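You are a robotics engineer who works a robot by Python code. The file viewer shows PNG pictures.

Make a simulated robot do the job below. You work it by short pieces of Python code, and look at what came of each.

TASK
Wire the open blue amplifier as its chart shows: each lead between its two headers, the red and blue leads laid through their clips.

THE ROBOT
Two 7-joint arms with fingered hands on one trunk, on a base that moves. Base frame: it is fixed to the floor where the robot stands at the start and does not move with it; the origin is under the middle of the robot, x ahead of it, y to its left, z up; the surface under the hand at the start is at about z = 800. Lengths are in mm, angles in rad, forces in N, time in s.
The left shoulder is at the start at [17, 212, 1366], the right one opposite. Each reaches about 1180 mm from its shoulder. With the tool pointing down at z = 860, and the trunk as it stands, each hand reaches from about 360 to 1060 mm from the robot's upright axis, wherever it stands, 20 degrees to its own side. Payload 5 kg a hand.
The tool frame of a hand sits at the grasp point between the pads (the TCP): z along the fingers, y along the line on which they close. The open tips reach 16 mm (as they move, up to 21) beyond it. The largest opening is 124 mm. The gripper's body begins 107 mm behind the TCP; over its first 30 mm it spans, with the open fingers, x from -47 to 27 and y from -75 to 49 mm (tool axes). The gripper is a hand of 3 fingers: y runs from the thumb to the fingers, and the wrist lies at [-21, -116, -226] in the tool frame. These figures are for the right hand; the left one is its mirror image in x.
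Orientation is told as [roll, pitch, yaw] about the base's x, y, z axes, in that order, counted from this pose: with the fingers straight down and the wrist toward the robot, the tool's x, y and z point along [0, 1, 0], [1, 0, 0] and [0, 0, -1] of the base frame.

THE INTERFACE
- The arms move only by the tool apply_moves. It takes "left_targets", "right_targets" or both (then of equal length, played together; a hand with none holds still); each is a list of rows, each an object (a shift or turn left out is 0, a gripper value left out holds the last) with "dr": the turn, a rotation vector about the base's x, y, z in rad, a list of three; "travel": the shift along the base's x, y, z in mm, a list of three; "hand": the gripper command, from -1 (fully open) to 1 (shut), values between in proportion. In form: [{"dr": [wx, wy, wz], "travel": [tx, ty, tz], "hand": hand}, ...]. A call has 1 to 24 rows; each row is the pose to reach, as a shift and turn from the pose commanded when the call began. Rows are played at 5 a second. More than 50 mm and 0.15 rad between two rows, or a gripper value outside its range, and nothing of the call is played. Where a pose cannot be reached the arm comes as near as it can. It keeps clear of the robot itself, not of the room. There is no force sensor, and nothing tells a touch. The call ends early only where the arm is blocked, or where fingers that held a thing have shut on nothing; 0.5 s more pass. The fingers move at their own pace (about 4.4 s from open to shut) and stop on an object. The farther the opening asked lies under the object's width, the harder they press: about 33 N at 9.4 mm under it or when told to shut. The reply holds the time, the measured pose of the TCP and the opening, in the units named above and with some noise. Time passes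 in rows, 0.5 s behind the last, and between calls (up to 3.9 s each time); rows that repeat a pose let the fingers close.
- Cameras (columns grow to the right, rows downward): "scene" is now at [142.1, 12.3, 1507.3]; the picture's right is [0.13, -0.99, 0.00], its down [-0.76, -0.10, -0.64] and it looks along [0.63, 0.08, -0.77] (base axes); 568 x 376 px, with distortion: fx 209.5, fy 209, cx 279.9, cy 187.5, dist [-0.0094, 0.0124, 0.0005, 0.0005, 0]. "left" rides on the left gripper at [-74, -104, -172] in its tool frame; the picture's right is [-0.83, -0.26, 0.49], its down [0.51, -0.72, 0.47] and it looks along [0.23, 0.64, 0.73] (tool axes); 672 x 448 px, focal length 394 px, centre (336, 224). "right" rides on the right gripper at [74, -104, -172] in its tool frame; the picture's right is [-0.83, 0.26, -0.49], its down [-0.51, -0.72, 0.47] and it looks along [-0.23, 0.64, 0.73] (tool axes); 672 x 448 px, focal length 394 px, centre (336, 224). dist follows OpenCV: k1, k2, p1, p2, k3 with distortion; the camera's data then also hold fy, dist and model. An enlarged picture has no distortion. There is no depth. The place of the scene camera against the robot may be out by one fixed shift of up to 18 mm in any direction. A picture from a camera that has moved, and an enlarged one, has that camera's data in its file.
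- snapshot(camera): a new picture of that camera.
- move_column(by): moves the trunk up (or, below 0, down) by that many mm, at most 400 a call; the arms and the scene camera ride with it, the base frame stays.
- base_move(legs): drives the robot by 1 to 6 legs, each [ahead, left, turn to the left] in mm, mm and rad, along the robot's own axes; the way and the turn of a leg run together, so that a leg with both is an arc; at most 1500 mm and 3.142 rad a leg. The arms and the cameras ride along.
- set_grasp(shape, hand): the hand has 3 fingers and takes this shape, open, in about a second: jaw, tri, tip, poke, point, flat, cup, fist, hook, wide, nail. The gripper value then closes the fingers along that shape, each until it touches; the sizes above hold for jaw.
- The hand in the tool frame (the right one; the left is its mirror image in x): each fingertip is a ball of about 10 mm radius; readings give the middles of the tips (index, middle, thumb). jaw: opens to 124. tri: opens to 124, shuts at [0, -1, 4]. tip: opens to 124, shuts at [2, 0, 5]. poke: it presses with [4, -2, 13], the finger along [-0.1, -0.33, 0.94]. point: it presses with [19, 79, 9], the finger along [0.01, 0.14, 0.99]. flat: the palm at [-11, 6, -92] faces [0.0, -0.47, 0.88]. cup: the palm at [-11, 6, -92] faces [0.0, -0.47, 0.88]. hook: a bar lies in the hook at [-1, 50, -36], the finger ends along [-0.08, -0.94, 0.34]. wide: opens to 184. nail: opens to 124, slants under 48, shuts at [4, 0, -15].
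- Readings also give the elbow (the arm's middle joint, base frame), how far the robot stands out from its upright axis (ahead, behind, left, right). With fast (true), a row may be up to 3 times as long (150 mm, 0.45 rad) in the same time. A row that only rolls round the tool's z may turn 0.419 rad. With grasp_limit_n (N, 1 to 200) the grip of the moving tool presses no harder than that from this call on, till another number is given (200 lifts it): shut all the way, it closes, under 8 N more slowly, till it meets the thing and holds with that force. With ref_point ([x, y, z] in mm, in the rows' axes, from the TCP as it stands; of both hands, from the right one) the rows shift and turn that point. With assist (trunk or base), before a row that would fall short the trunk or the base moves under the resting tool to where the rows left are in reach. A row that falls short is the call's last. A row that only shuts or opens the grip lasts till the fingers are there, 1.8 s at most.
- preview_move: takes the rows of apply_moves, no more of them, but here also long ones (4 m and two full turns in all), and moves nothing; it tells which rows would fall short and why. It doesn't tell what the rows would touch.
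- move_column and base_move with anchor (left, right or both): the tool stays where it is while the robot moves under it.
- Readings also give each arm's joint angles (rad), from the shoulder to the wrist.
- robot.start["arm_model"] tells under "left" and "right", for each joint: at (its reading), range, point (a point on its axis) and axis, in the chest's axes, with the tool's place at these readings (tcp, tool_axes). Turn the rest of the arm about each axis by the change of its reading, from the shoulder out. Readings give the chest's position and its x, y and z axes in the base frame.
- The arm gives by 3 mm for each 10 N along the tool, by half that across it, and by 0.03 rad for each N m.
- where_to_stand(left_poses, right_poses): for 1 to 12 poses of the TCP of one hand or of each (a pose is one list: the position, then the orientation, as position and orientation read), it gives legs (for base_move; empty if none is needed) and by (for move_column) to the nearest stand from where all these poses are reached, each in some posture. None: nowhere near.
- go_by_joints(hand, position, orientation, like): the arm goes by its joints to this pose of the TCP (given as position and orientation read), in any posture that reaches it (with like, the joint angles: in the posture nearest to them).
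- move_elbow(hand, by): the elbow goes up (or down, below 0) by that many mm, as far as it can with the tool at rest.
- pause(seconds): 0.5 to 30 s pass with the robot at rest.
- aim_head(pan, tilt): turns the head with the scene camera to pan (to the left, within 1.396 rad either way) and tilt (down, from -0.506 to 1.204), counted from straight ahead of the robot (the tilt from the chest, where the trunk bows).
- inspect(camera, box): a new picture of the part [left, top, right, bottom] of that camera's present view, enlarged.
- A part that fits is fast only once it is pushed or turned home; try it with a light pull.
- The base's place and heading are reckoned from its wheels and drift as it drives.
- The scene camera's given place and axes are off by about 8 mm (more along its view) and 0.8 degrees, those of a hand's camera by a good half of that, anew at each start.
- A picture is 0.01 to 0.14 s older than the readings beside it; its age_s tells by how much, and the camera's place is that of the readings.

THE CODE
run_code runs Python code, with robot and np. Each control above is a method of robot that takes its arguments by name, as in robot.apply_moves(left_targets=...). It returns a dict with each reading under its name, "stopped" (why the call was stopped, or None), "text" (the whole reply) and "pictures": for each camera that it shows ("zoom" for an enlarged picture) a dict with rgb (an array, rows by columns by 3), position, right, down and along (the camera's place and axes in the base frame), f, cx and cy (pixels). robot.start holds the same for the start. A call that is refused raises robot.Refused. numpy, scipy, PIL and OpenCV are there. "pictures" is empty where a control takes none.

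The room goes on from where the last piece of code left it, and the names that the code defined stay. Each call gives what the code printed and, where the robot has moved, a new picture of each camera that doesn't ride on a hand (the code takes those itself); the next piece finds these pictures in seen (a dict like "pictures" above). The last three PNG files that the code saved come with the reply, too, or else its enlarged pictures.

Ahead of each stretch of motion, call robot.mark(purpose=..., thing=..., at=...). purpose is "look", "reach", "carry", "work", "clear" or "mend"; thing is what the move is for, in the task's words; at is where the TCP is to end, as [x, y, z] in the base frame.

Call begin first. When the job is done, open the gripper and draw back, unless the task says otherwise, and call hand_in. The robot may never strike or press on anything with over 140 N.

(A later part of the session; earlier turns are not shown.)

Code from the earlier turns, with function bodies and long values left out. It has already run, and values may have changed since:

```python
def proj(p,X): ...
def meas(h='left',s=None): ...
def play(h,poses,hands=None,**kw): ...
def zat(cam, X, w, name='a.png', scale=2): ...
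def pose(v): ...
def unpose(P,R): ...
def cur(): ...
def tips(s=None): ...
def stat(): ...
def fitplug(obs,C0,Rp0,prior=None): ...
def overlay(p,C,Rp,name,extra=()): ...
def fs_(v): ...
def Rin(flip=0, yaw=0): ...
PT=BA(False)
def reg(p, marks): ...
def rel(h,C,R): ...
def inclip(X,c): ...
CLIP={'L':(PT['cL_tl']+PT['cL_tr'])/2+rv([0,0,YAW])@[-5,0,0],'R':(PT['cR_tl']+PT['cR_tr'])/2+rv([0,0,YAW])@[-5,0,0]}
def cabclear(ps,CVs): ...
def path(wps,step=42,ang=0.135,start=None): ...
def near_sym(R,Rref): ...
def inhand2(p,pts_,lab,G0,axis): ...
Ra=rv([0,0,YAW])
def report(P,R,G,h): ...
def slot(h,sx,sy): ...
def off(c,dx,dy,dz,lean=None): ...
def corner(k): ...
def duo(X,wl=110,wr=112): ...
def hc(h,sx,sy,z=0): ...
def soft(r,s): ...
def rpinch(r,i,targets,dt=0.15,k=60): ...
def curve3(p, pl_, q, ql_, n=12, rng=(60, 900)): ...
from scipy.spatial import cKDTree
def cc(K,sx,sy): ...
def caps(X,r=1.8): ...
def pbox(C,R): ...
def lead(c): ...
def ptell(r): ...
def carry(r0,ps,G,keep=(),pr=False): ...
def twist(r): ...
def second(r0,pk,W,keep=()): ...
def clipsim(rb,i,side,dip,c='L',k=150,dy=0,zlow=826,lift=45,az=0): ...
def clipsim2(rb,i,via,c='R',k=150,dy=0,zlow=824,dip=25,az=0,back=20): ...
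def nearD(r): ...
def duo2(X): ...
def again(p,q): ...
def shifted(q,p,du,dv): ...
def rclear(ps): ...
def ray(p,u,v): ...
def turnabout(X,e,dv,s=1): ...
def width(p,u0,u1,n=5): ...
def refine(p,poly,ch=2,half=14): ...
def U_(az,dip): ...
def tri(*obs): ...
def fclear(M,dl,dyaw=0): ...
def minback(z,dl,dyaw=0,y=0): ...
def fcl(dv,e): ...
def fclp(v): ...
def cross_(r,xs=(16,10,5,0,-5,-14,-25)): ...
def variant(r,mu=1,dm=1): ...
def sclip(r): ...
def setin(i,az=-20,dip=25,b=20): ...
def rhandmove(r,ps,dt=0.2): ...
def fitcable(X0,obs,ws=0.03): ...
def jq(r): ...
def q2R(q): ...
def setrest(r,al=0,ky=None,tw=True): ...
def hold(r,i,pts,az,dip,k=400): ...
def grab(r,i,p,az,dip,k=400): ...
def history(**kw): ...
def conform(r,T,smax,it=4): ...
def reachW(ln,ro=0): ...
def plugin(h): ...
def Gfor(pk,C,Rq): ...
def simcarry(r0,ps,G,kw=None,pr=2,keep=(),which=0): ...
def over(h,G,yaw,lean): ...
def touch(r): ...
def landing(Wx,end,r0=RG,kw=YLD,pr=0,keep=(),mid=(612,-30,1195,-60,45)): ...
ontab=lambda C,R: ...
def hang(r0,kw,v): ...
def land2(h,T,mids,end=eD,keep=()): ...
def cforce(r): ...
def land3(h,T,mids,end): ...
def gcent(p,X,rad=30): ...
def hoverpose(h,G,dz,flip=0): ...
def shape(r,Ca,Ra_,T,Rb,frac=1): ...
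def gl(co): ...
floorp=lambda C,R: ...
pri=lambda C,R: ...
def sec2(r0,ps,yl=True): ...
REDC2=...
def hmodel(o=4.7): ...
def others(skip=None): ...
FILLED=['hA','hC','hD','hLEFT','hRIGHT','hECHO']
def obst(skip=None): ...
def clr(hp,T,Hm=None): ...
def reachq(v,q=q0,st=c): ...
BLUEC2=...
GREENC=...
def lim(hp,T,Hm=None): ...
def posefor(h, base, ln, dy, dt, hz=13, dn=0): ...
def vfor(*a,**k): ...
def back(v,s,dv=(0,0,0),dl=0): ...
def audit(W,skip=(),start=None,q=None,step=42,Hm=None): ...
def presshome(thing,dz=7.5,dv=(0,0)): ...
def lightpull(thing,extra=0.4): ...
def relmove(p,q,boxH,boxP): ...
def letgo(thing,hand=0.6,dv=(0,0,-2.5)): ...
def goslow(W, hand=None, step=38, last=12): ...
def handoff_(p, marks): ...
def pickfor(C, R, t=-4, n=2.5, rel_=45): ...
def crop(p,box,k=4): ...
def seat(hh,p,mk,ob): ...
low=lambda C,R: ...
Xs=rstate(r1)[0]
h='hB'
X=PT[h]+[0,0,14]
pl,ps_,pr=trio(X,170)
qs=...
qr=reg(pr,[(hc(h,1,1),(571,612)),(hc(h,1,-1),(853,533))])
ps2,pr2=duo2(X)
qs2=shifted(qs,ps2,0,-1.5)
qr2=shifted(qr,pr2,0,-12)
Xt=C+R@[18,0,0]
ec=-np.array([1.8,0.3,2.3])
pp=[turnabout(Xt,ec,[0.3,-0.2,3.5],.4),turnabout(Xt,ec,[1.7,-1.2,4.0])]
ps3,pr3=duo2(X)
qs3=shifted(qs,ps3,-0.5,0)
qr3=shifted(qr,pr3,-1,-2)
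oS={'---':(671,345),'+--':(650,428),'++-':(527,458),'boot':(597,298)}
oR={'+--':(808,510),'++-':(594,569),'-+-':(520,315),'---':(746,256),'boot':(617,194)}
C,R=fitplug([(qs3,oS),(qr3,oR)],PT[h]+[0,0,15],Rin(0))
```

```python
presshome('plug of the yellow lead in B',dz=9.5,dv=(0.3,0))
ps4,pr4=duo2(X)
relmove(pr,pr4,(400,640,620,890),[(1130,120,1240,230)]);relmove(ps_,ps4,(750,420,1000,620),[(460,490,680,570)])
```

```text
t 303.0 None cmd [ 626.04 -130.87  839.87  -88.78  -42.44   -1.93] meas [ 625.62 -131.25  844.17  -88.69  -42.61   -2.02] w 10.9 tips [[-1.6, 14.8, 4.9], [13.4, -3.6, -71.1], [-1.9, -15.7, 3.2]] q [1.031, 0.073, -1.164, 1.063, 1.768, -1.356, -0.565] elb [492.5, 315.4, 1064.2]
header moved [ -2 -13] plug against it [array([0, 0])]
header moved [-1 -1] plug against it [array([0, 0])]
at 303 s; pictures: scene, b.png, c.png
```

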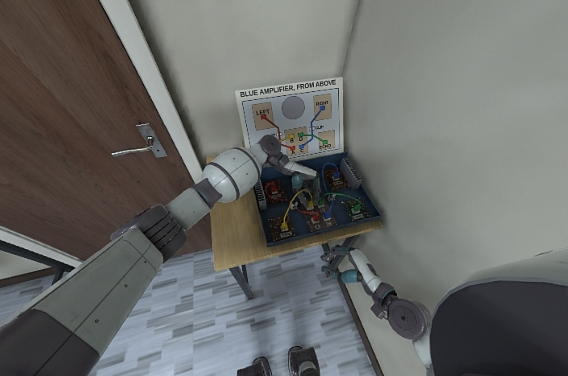

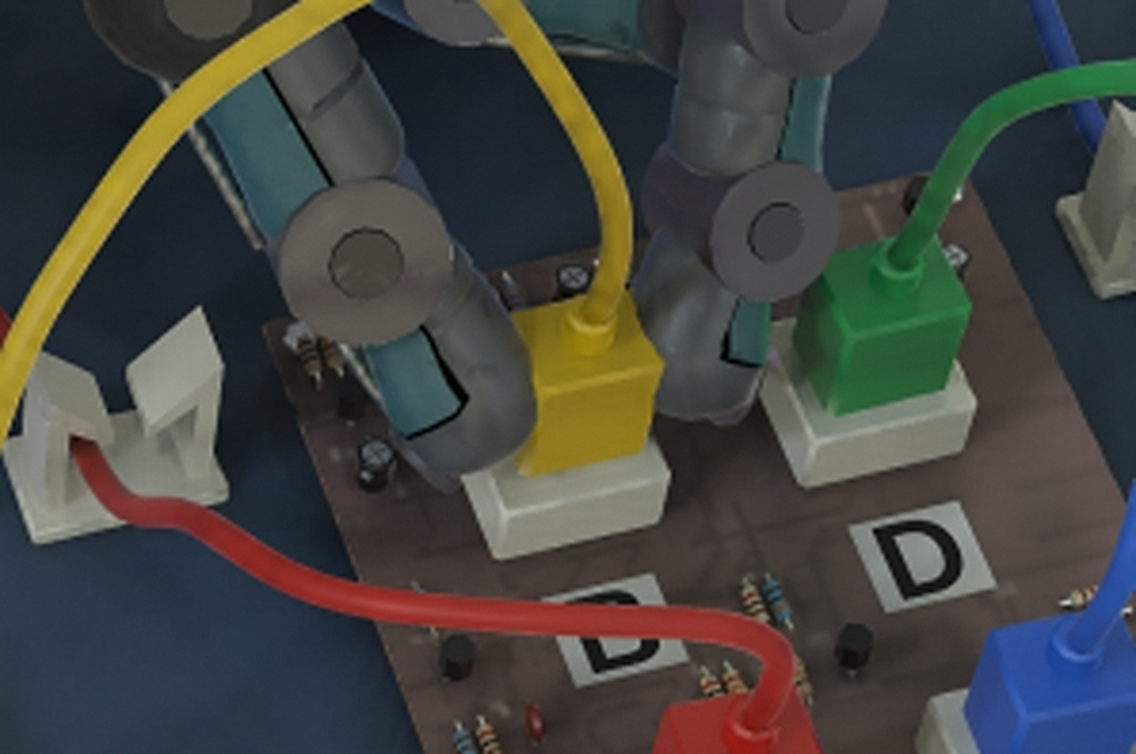

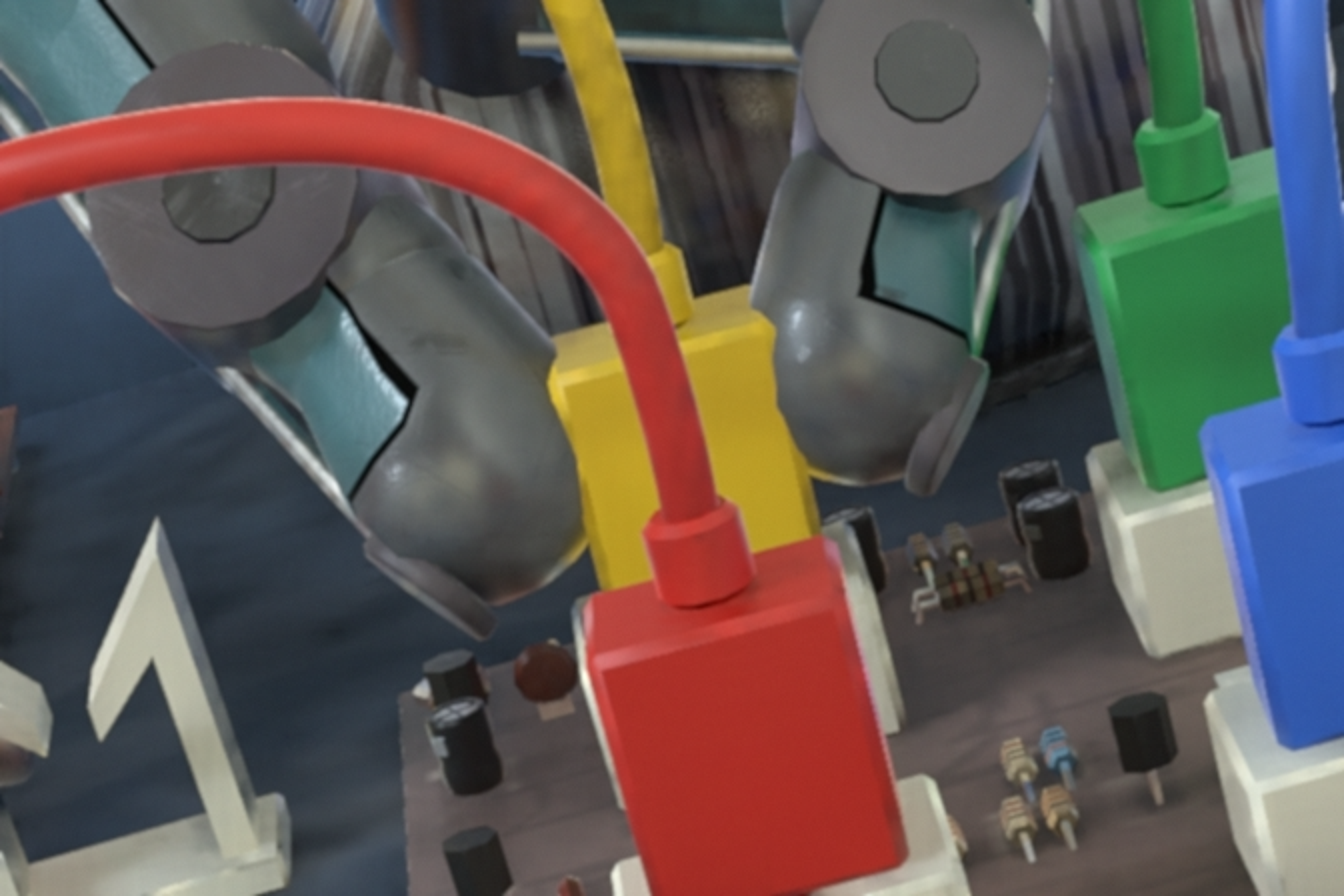

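```python
qs4=shifted(qs,ps4,-1,-1);qr4=shifted(qr,pr4,-2,-13)
oS={'---':(667,365),'+--':(647,449),'++-':(524,479),'boot':(593,319)}
oR={'-+-':(545,375),'---':(771,318),'boot':(641,254)}
C,R=fitplug([(qs4,oS),(qr4,oR)],PT[h]+[0,0,12],Rin(0));tip,e=rel(h,C,R)
for dz in(10,):
    print({k:(proj(qr4,PT[h]+[0,0,dz]+Rin(0)@corner(k))*2).round().tolist() for k in oR},{k:(proj(qs4,PT[h]+[0,0,dz]+Rin(0)@corner(k))*2).round().tolist() for k in oS})
```

```text
fit rms mm 0.3 max 0.6
tongue tip from slot [ 0.16 -0.03 -6.08] centre [ 0.43 -0.54 11.91] turn xyz [1.63 0.86 1.61]
{'-+-': [548.0, 412.0], '---': [765.0, 348.0], 'boot': [629.0, 278.0]} {'---': [661.0, 382.0], '+--': [642.0, 461.0], '++-': [520.0, 489.0], 'boot': [586.0, 328.0]}
at 303 s; pictures: none, as the robot has not moved
```

```python
Xp=PT[h]+Ra@[0,0,0]
pp=[turnabout(Xp,[-2.0,0,-0.8],np.array([-0.2,0.2,-6.5])*s,s) for s in(.5,1)]
robot.mark(purpose='work',thing='press home the plug of the yellow lead in B',at=[float(v) for v in pp[-1][0]])
play('left',pp,[None]*2);stat()
ps5,pr5=duo2(X)
relmove(pr,pr5,(400,640,620,890),[(1130,120,1240,230)]);relmove(ps_,ps5,(750,420,1000,620),[(460,490,680,570)])
```

```text
t 303.8 None cmd [ 625.82 -130.31  833.37  -91.41  -42.38   -4.63] meas [ 626.62 -130.48  843.08  -91.73  -42.63   -4.99] w 10.6 tips [[-1.6, 14.8, 4.9], [13.4, -3.6, -71.1], [-2.8, -15.9, 3.3]] q [1.033, 0.073, -1.169, 1.045, 1.801, -1.353, -0.621] elb [493.6, 314.6, 1063.1]
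header moved [  4 -10] plug against it [array([-3,  1])]
header moved [ 0 -3] plug against it [array([1, 1])]
at 304 s; pictures: scene, b.png, c.png
```

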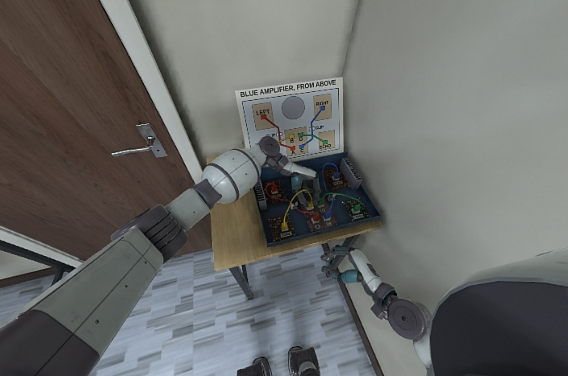

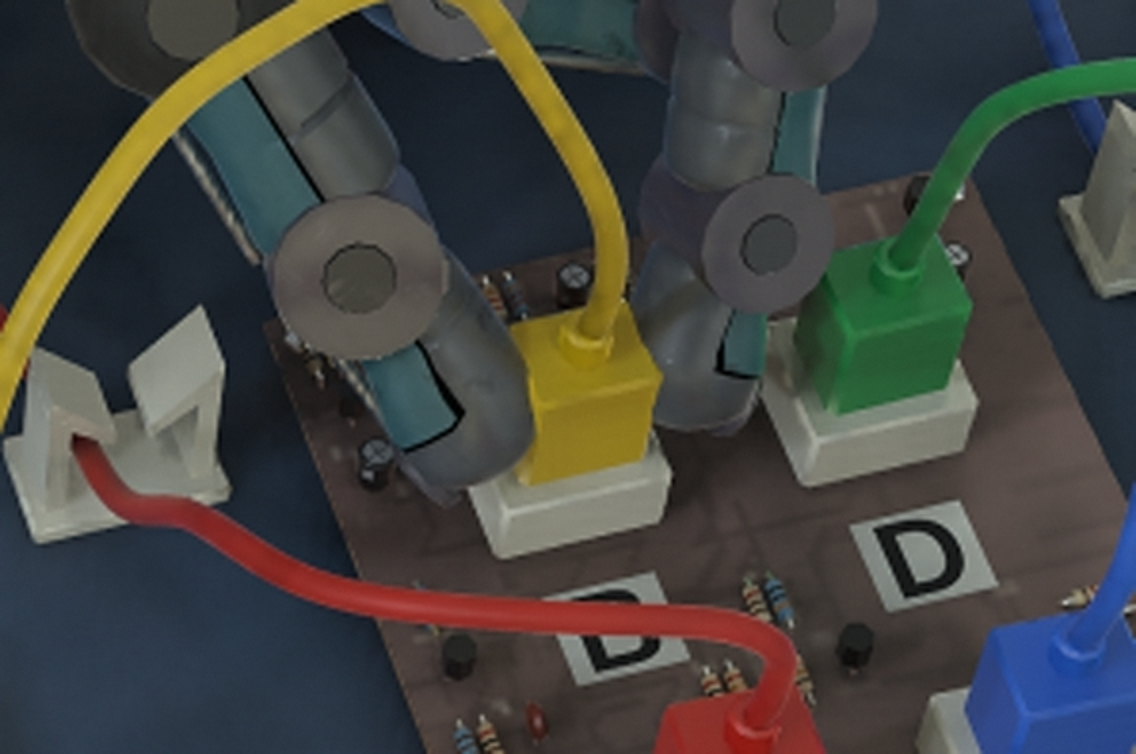

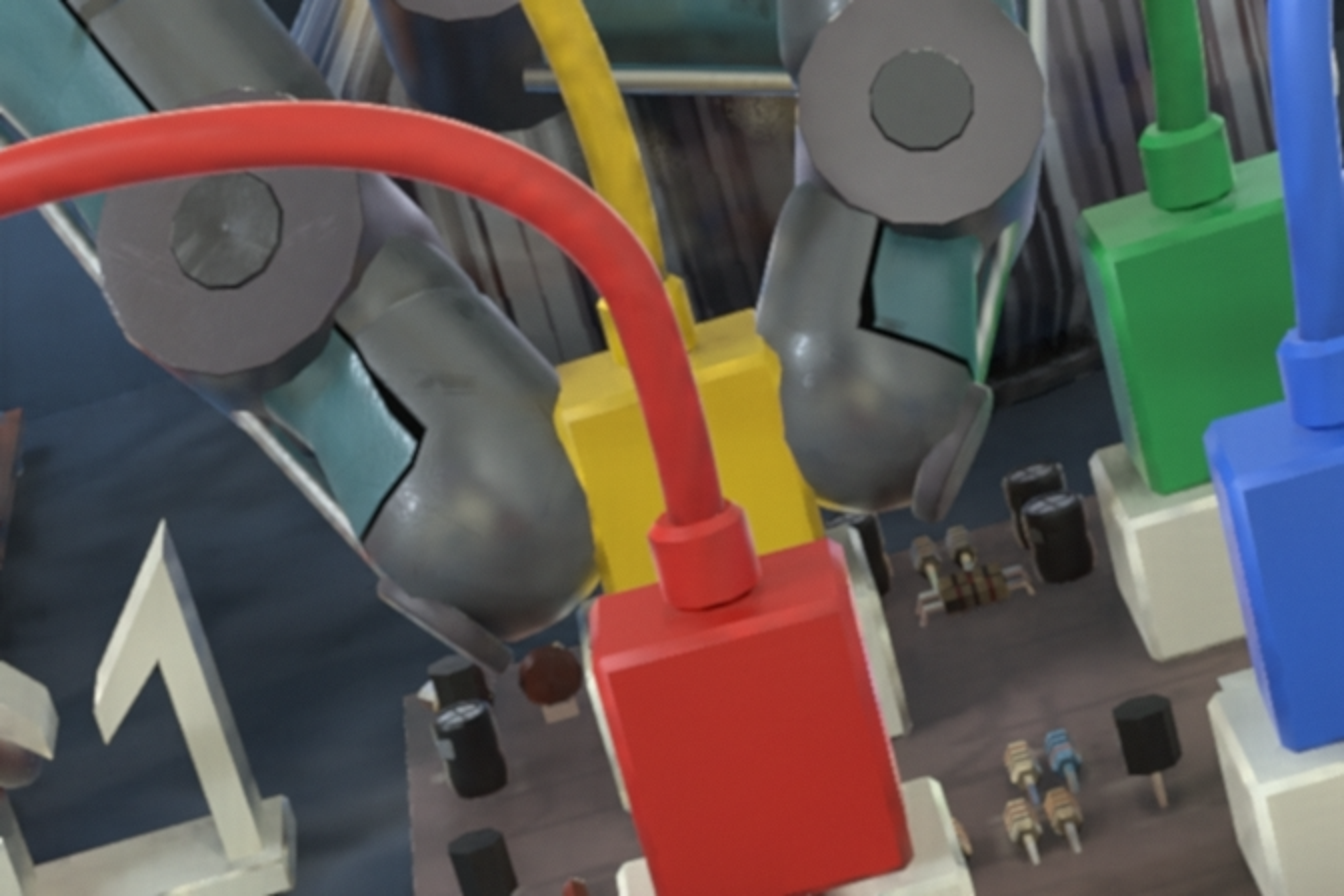

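```python
qs5=shifted(qs,ps5,0.5,-2.5);qr5=shifted(qr,pr5,3.5,-10)
oS={'---':(664,377),'+--':(645,459),'++-':(522,488),'boot':(589,331)}
oR={'-+-':(550,408),'---':(774,346),'boot':(638,287)}
C,R=fitplug([(qs5,oS),(qr5,oR)],PT[h]+[0,0,12],Rin(0));tip,e=rel(h,C,R)
print(((tips()[[0,2]]-PT[h])@Ra).round(1))
pl5=zat('left',X+[0,-22,5],170,'a.png')
```

```text
fit rms mm 0.28 max 0.64
tongue tip from slot [-0.21  0.19 -7.8 ] centre [-0.21  0.04 10.2 ] turn xyz [0.46 0.   1.37]
[[ -0.  -14.6  14.7]
 [  0.2  16.2  14.7]]
at 304 s; pictures: a.png
```

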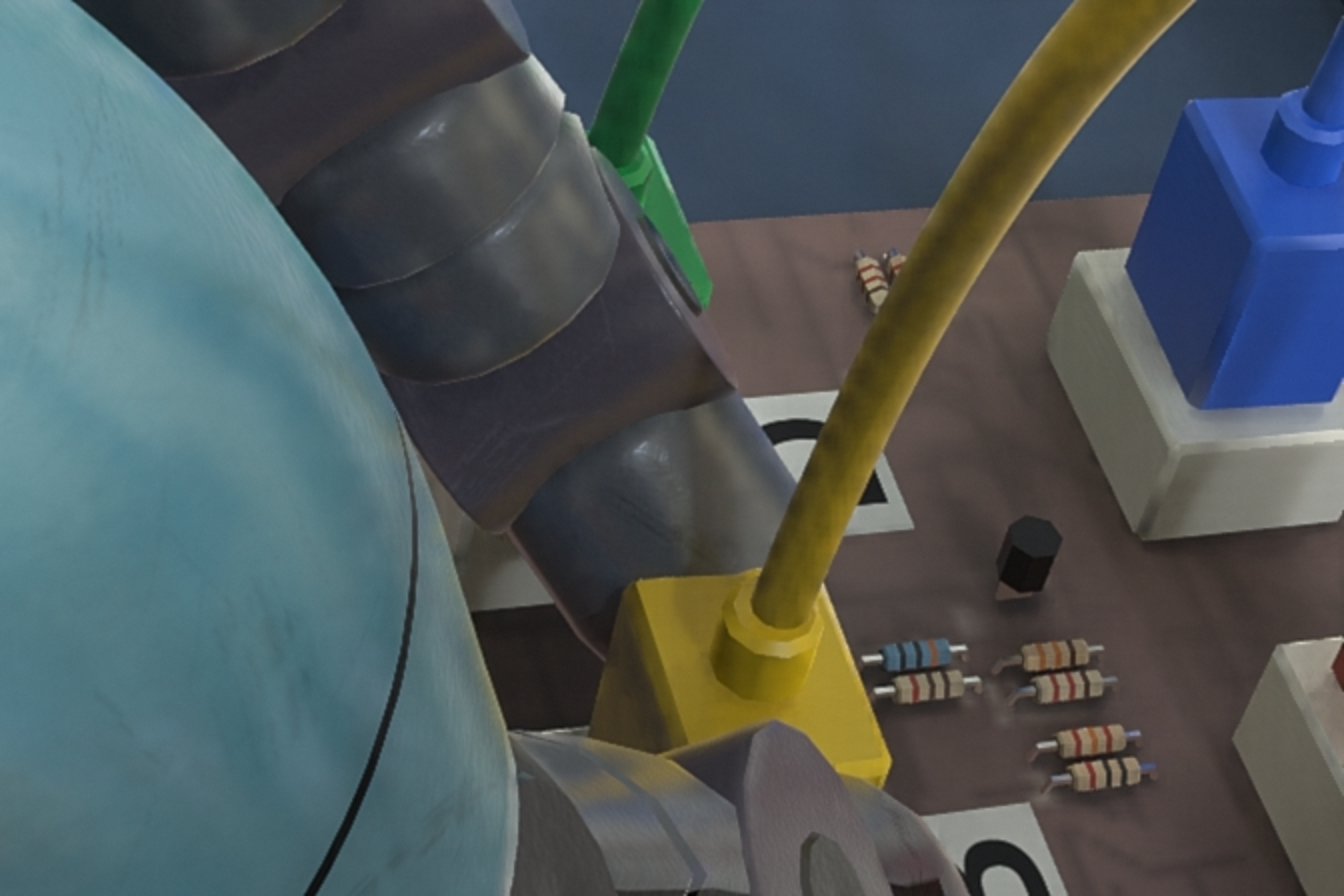

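```python
lightpull('plug of the yellow lead in B',-1.0)
ps6,pr6=duo2(X)
relmove(pr5,pr6,(400,640,620,890),[(690,290,770,400),(560,350,630,440),(1130,120,1240,230)])
v=np.array(unpose(*meas('left')))
Dp=cKDTree(np.array([PT['hD']+Ra@np.array([x,9,z]) for x in np.linspace(-7,7,8) for z in np.linspace(0,20,11)]))
for o in(0,4,5.5,7):
    for dz in(-1.5,-4.5): print(o,dz,clr(pose(v+[0,0,dz,0,0,0]),[Dp],hmodel(o))[0]+2)
```

```text
t 304.6 None cmd [ 626.22 -130.39  842.08  -91.41  -42.38   -4.63] meas [ 626.73 -130.77  841.96  -91.32  -42.31   -4.5 ] w 10.0 tips [[-3.2, 15.8, 4.4], [13.4, -3.6, -71.1], [-2.1, -15.7, 2.3]] q [1.033, 0.08, -1.169, 1.065, 1.792, -1.349, -0.606] elb [493.6, 318.0, 1059.6]
header moved [-5  6] plug against it [array([-3,  1]), array([1, 1]), array([3, 1])]
0 -1.5 0.6000000000000001
0 -4.5 -0.2999999999999998
4 -1.5 -2.3
4 -4.5 -3.7
5.5 -1.5 -3.0999999999999996
5.5 -4.5 -4.7
7 -1.5 -4.4
7 -4.5 -5.5
at 305 s; pictures: scene, b.png, c.png
```

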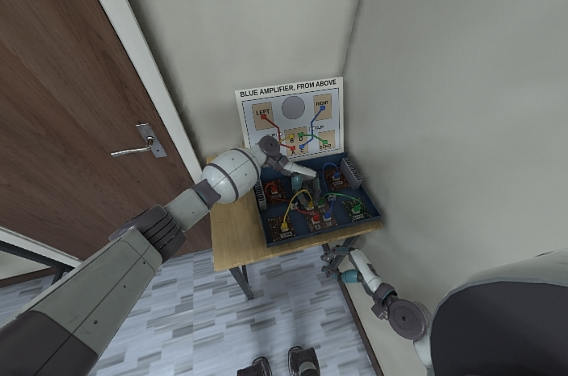

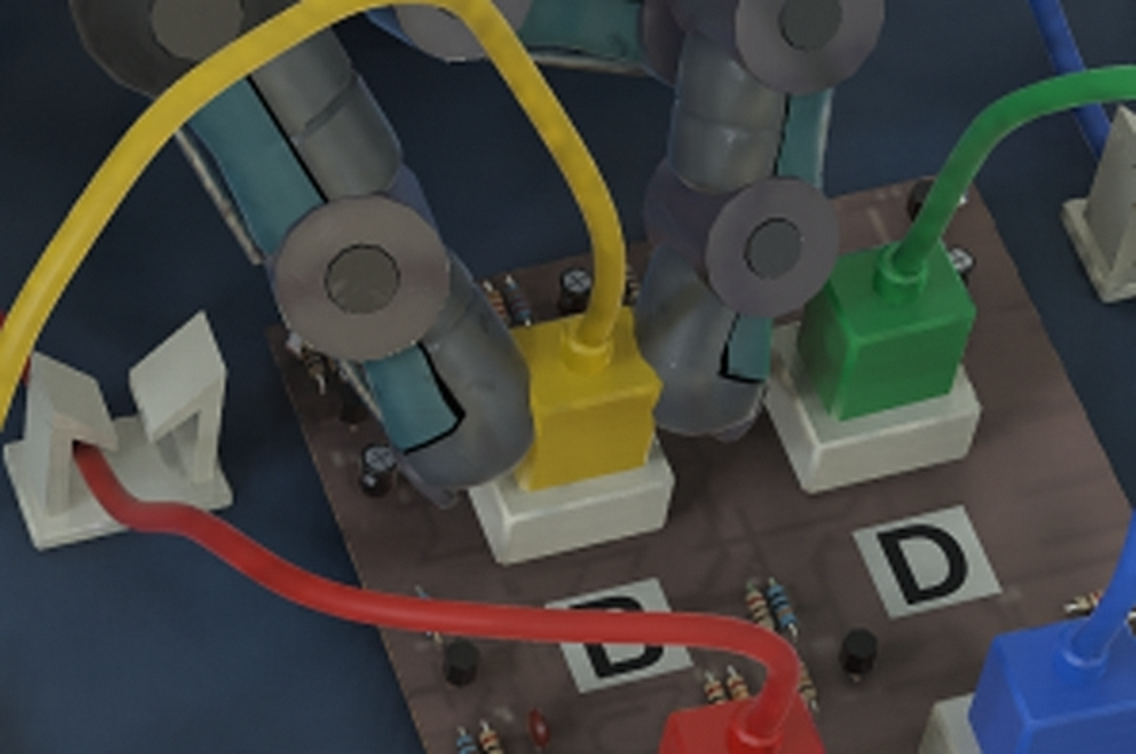

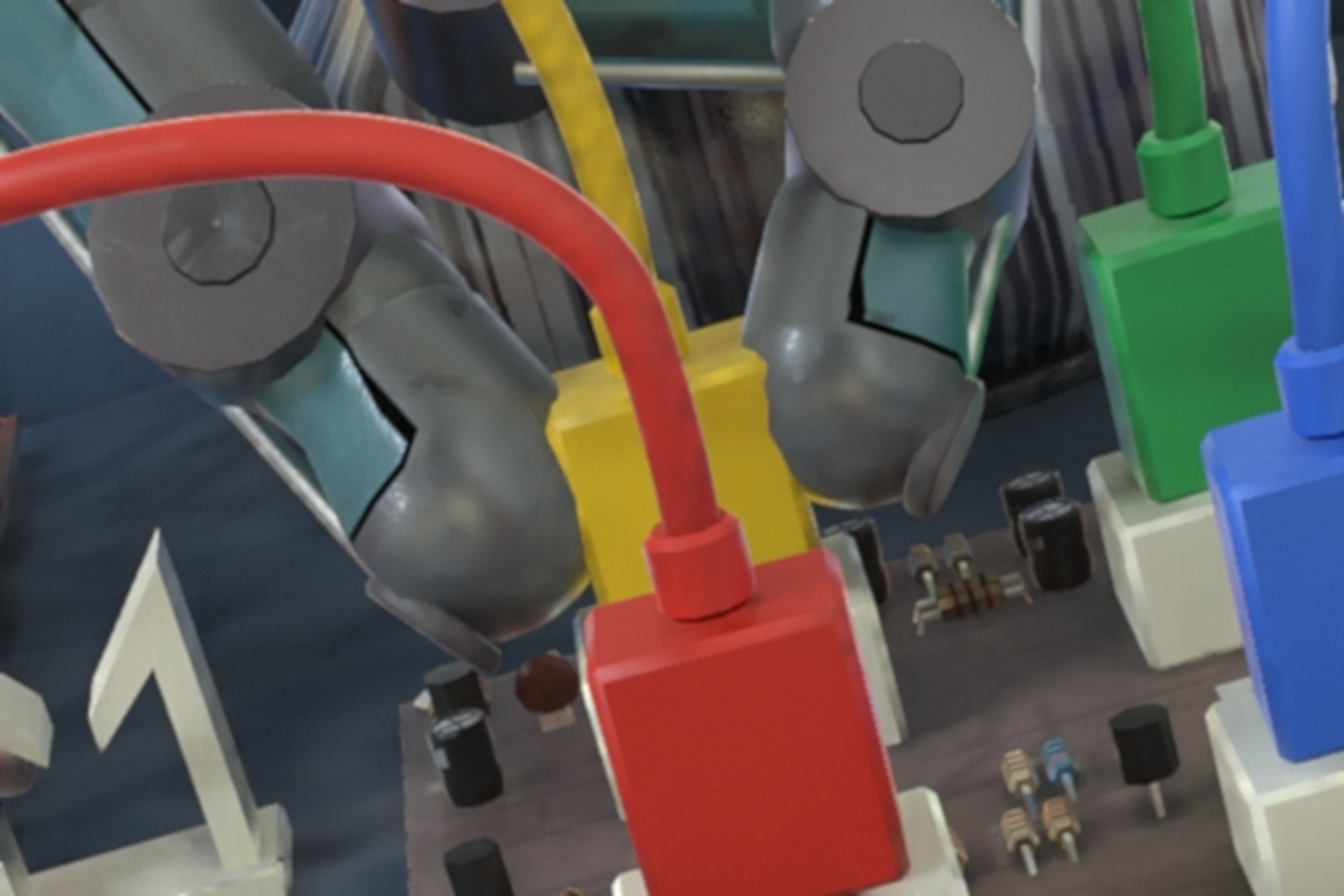

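```python
letgo('plug of the yellow lead in B',0.62,dv=(0,0.8,-4.8))
if 'hB' not in FILLED: FILLED.append('hB')
ps7,pr7=duo2(X)
relmove(pr5,pr7,(400,700,580,890),[(690,290,750,400),(565,365,630,440),(1130,120,1240,230),(1090,440,1200,670)])
print(((tips()[[0,2]]-PT[h])@Ra).round(1))
```

```text
t 306.3 None cmd [ 626.22 -129.59  837.28  -91.41  -42.38   -4.63] meas [ 627.03 -129.38  840.26  -91.81  -42.4    -5.12] w 26.7 tips [[-1.7, 21.3, 4.5], [13.0, -3.0, -60.3], [-0.4, -23.0, 4.1]] q [1.028, 0.08, -1.166, 1.056, 1.796, -1.351, -0.618] elb [492.8, 315.3, 1061.9]
header moved [1 5] plug against it [array([-1, -3]), array([-1, -1]), array([ 7, -4]), array([ 1, -1])]
[[  0.6 -20.   12.7]
 [  1.9  24.2   9.2]]
at 306 s; pictures: scene, b.png, c.png
```

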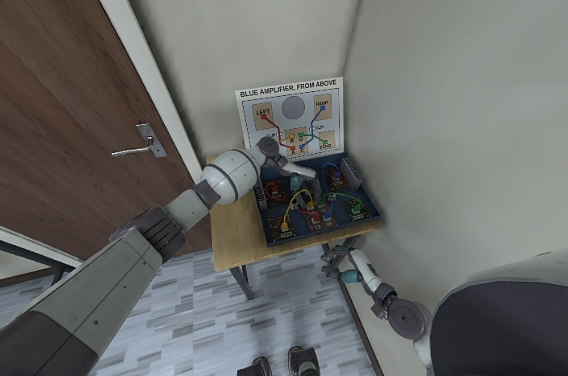

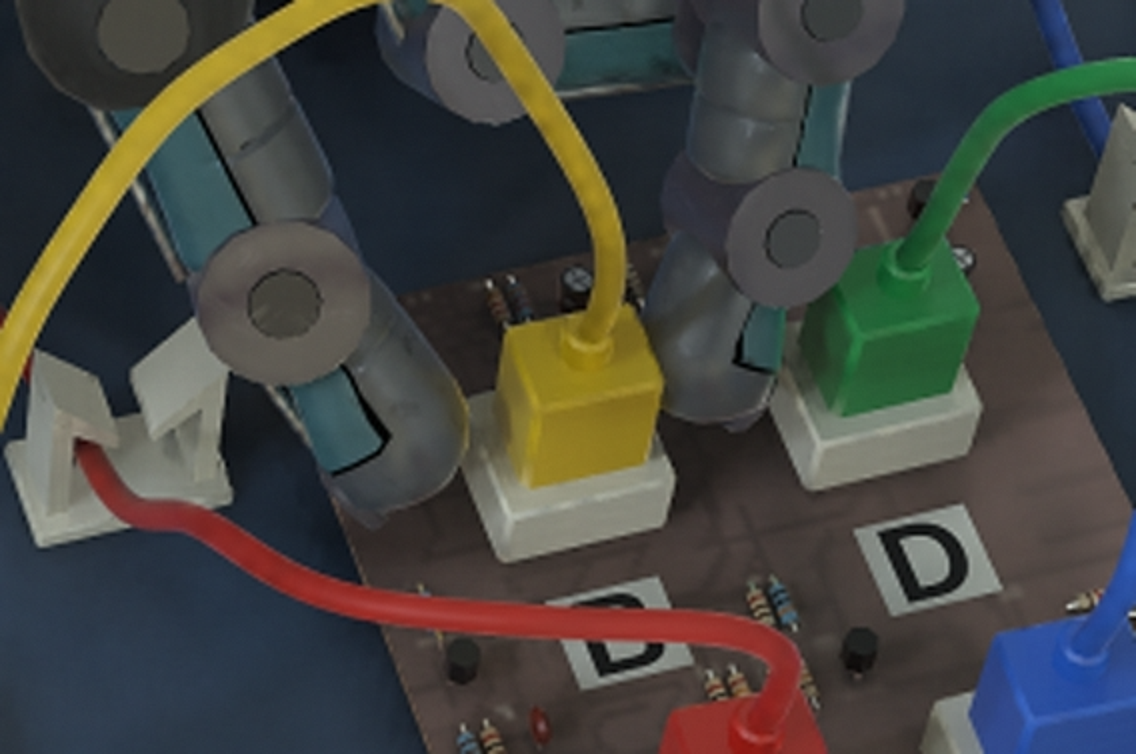

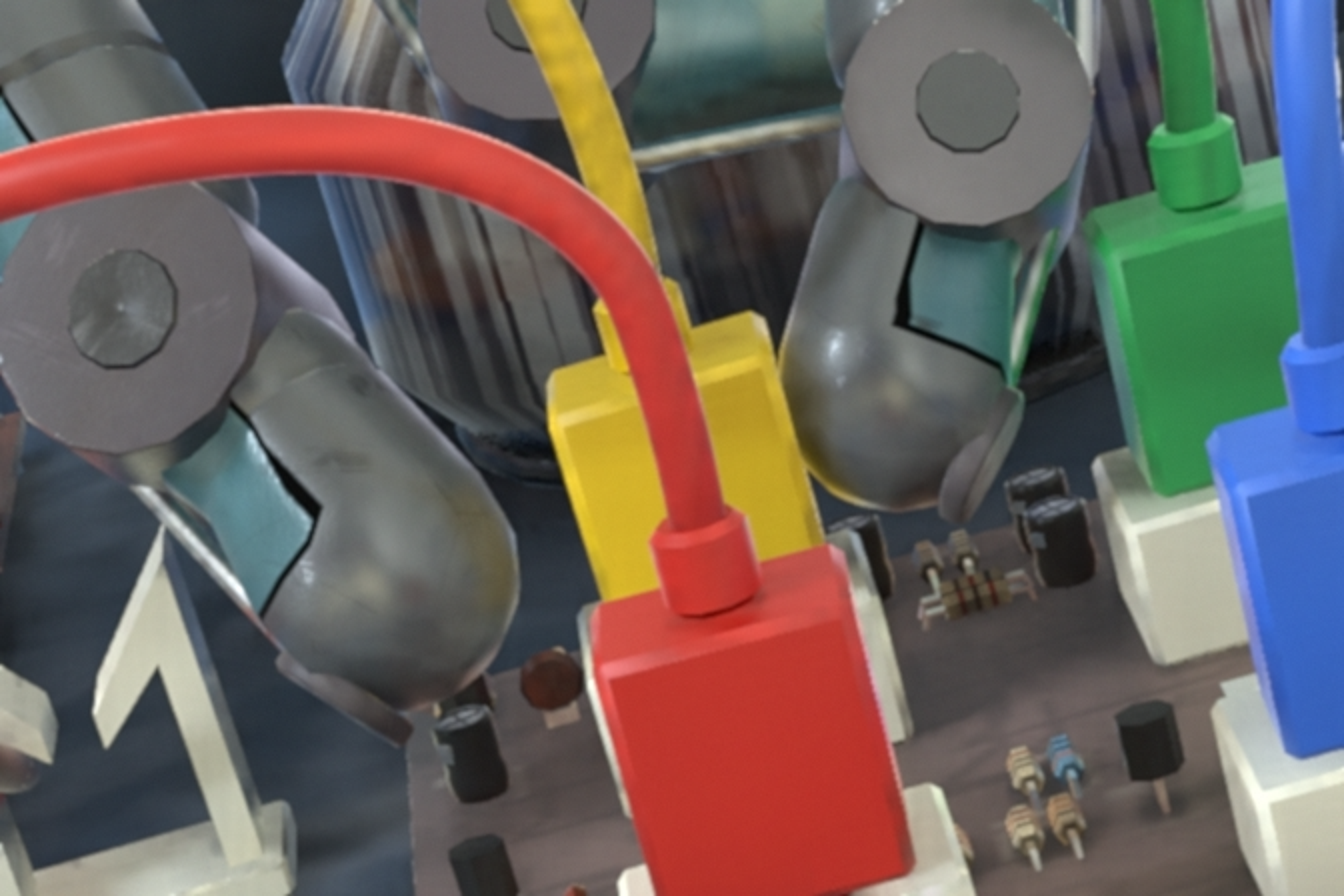

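```python
YELC2=Xs;CVS=[REDC2,BLUEC2,GREENC,YELC2]
c0=cur()
W=[c0+[7,0.4,1,0,0,0],c0+[15,0.2,5,0,1,0],c0+[30,1,22,0,3,1],c0+[46,5,52,2,8,3]]
audit(W,step=20,Hm=hmodel(6))
Xc=np.array([CLIP[k]+Ra@np.array([x,y,z]) for k in list(CLIP)[:1] for x in(-5,0,5) for y in(-13,-9,-5) for z in(-15,-5,3)]);print(CLIP)
print([clr(p,[cKDTree(Xc)],hmodel(7))[0]+2 for p in path(W,step=4)])
```

```text
red 21.1 at 0 / 11 [21, 24, 27, 31, 35, 38, 42, 47, 51, 56, 61]
blue 46.9 at 0 / 11 [47, 49, 52, 54, 56, 59, 62, 65, 68, 71, 75]
green 9.6 at 0 / 11 [10, 13, 16, 19, 22, 26, 30, 34, 38, 42, 46]
yellow 26.6 at 0 / 11 [27, 27, 27, 27, 27, 28, 30, 32, 35, 37, 39]
parts -4.4 at 0 / 11 [-4, -3, 0, 4, 8, 12, 16, 22, 28, 34, 40]
boxes 10.0 at 3 / 11 [14, 12, 11, 10, 10, 12, 16, 20, 26, 32, 33]
right hand 178 rows 4
2 [ 665 -127  873  -91  -37   -3] [ 1.1   0.07 -1.17  1.05  1.76 -1.36 -0.61] [ 514  313 1089] err 0.0 [(22, 'trafo', 12), (35, 'chart', 18)]
3 [ 672 -125  889  -89  -34   -2] [ 1.13  0.1  -1.17  1.11  1.73 -1.34 -0.57] [ 519  325 1097] err 0.0 [(33, 'trafo', 5), (50, 'chart', 18)]
{'L': array([644.28, -74.08, 841.11]), 'R': array([ 649.09, -230.3 ,  841.09])}
[-4.2, -4.0, -2.8, -0.7000000000000002, 0.7, 3.2, 5.1, 7.6, 9.5, 11.8, 14.6, 17.6, 20.7, 24.0, 27.4, 30.8, 34.3, 37.8, 41.3]
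at 306 s; pictures: none, as the robot has not moved
```

```python
robot.mark(purpose='clear',thing='plug of the yellow lead in B',at=[float(v) for v in W[-1][:3]])
ps=[pose(w) for w in W]
play('left',ps,[None]*4);stat()
ps8,pr8=duo2(X)
relmove(pr5,pr8,(400,700,580,890),[(690,290,750,400),(565,365,630,440),(1130,120,1240,230),(1090,440,1200,670)])
relmove(pr7,pr8,(400,740,580,890),[(690,290,775,400),(540,355,630,440),(1130,120,1240,230),(1090,440,1200,670)])
relmove(pr,pr8,(400,700,580,890),[(1130,120,1240,230),(1070,200,1150,300),(1090,440,1200,670)])
pl8=zat('left',X+[0,-22,0],150,'a.png')
```

```text
t 307.7 None cmd [ 672.22 -124.59  889.28  -89.41  -34.38   -1.63] meas [ 671.43 -124.08  890.96  -89.43  -34.42   -1.81] w 24.0 tips [[-2.5, 22.4, 5.4], [11.9, -4.5, -56.9], [-0.4, -23.0, 4.1]] q [1.126, 0.101, -1.175, 1.119, 1.737, -1.333, -0.569] elb [516.1, 328.8, 1098.6]
header moved [-5  4] plug against it [array([ 1, -5]), array([-7, -4]), array([ 7, -6]), array([ 1, -3])]
header moved [-5 -1] plug against it [array([ 0, -2]), array([-1, -3]), array([-1, -2]), array([-1, -2])]
header moved [-2 -7] plug against it [array([ 6, -4]), array([ 4, -5]), array([ 0, -2])]
at 308 s; pictures: scene, b.png, c.png, a.png
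```

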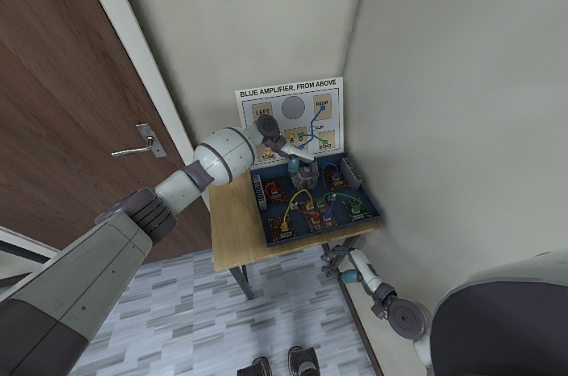

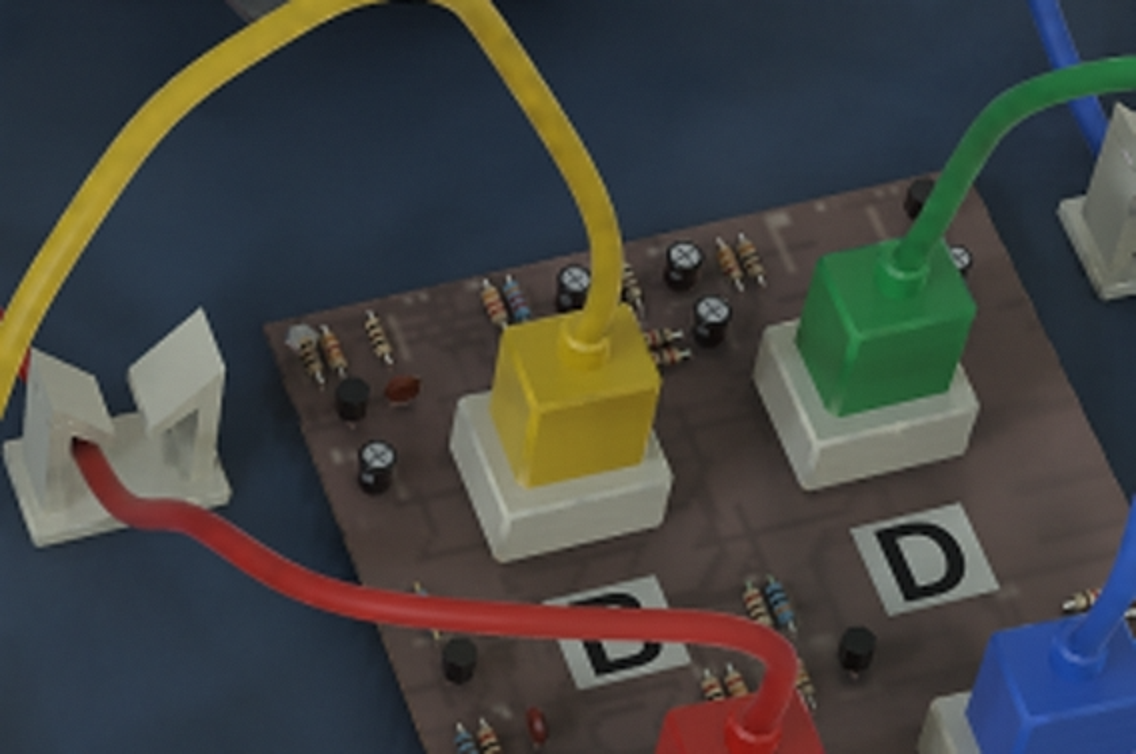

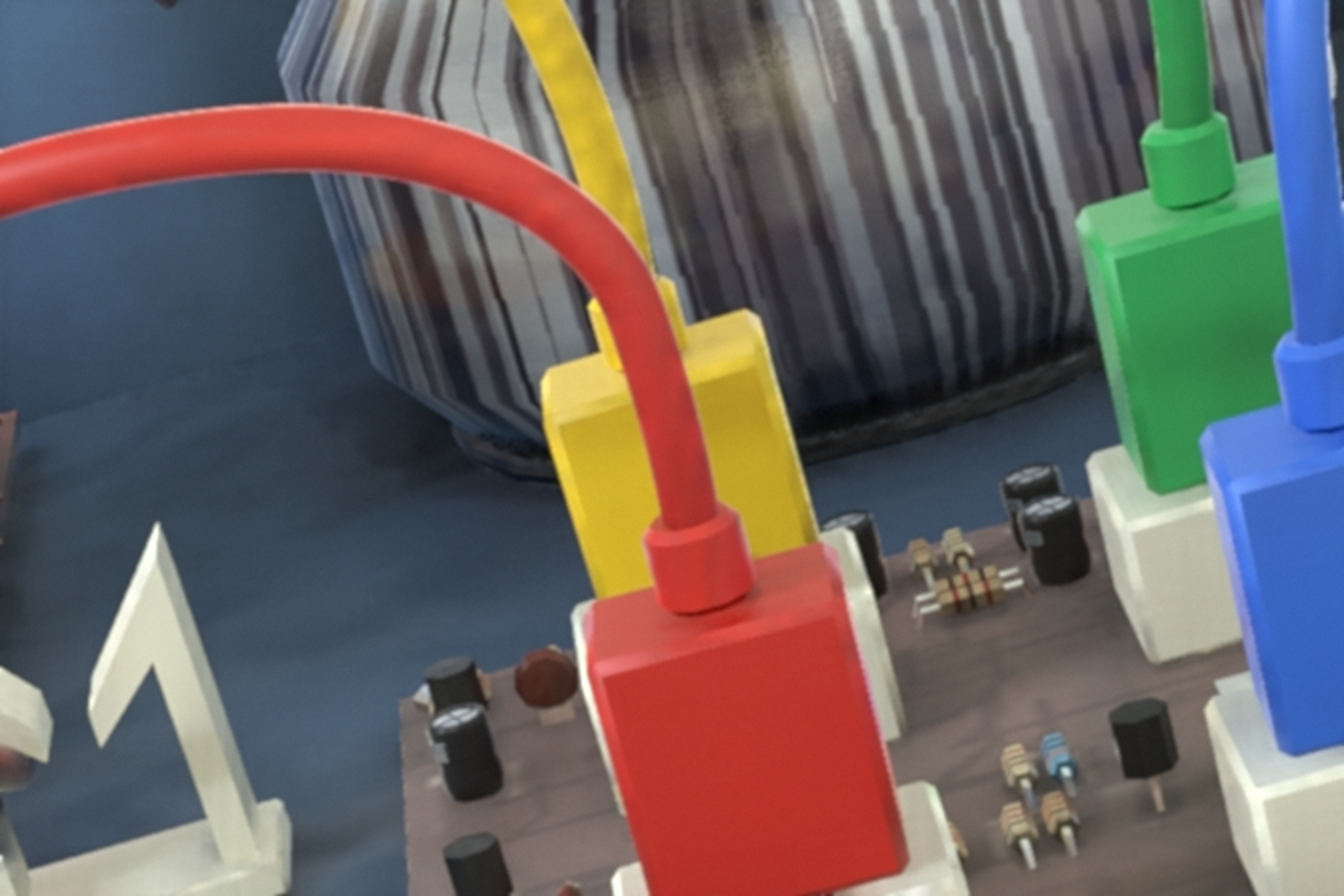

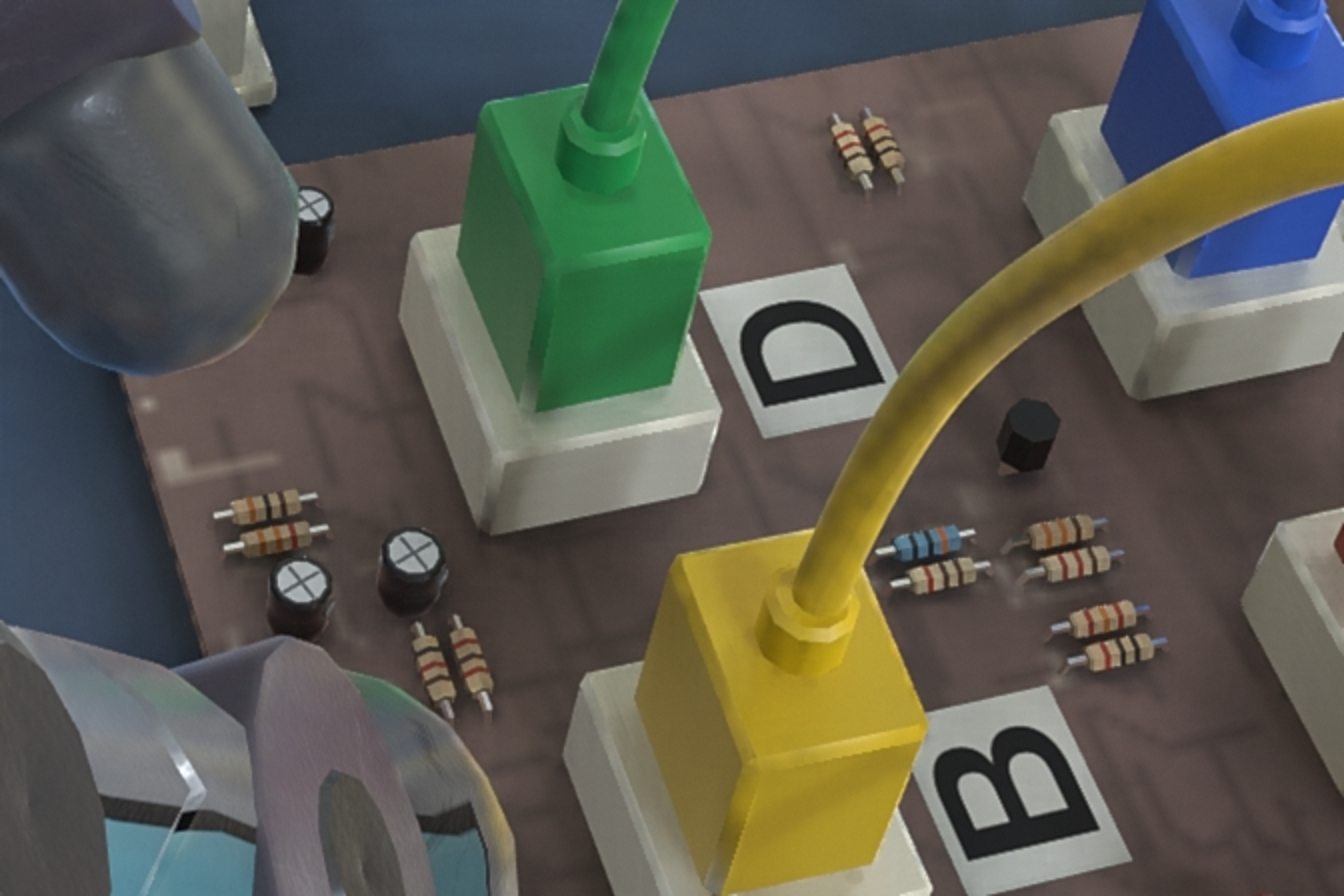

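```python
qs8=reg(ps8,[(hc('hB',-1,1),(503,521)),(hc('hB',-1,-1),(673,480)),(hc('hB',1,1),(456,399)),(hc('hD',-1,1),(809,444)),(hc('hD',-1,-1),(981,405)),(hc('hD',1,1),(765,327))])
qr8=reg(pr8,[(hc('hB',1,1),(570,605)),(hc('hB',1,-1),(852,526)),(hc('hD',1,1),(1086,455)),(hc('hD',-1,1),(1129,530))])
ql8=reg(pl8,[(hc('hD',1,-1),(413,233)),(hc('hD',1,1),(499,458)),(hc('hD',-1,1),(724,415)),(hc('hB',1,-1),(584,673))])
oS={'-++':(505,327),'--+':(629,300),'---':(663,379),'-+-':(536,409),'+--':(645,459),'++-':(522,489),'+++':(490,410)}
oR={'-++':(540,372),'-+-':(548,410),'--+':(756,305),'---':(767,345)}
oL={'--+':(677,555),'-++':(748,767),'-+-':(931,732),'+-+':(634,699),'++-':(874,865)}
C,R=fitplug([(qs8,oS),(qr8,oR),(ql8,oL)],PT['hB']+[0,0,10],Rin(0));rel('hB',C,R)
oS={'-++':(817,257),'---':(978,308),'-+-':(850,338),'+--':(951,389),'++-':(835,418),'+++':(796,342)}
oR={'-++':(1075,212),'-+-':(1113,252),'++-':(1152,494)}
oL={'--+':(484,101),'-++':(548,274),'-+-':(714,238),'+-+':(456,254),'+++':(526,415),'++-':(672,385)}
C,R=fitplug([(qs8,oS),(qr8,oR),(ql8,oL)],PT['hD']+[0,0,10],Rin(0));rel('hD',C,R)
a_=zat('left',CLIP['L']-[0,0,8],112,'a.png');b_=zat('right',CLIP['L']-[0,0,8],112,'b.png');c_=zat('right',CLIP['R']-[0,0,8],112,'c.png')
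```

```text
scene reg [ 0.32 -0.3   0.16  0.65  0.74  0.62] res [ 0.7  -1.88 -1.68 -0.62  0.08 -0.1   3.31  0.54 -1.48  1.13 -0.81  0.83]
right reg [ 0.13 -0.26  0.15 -0.14  0.82 -0.57] res [ 1.83  0.96 -2.71  0.59  2.66  0.13 -1.67 -1.66]
left reg [-1.72  0.02  0.12  0.3  -1.58  0.34] res [ 0.95  0.29  0.54 -0.68 -1.22 -1.44 -0.65  1.74]
fit rms mm 0.3 max 0.67
tongue tip from slot [-0.14 -0.39 -7.69] centre [ 0.04 -0.29 10.31] turn xyz [-0.33  0.57 -0.68]
fit rms mm 0.28 max 0.59
tongue tip from slot [ 0.   -0.13 -7.96] centre [ 0.12 -0.26 10.04] turn xyz [0.41 0.38 0.85]
at 308 s; pictures: a.png, b.png, c.png
```

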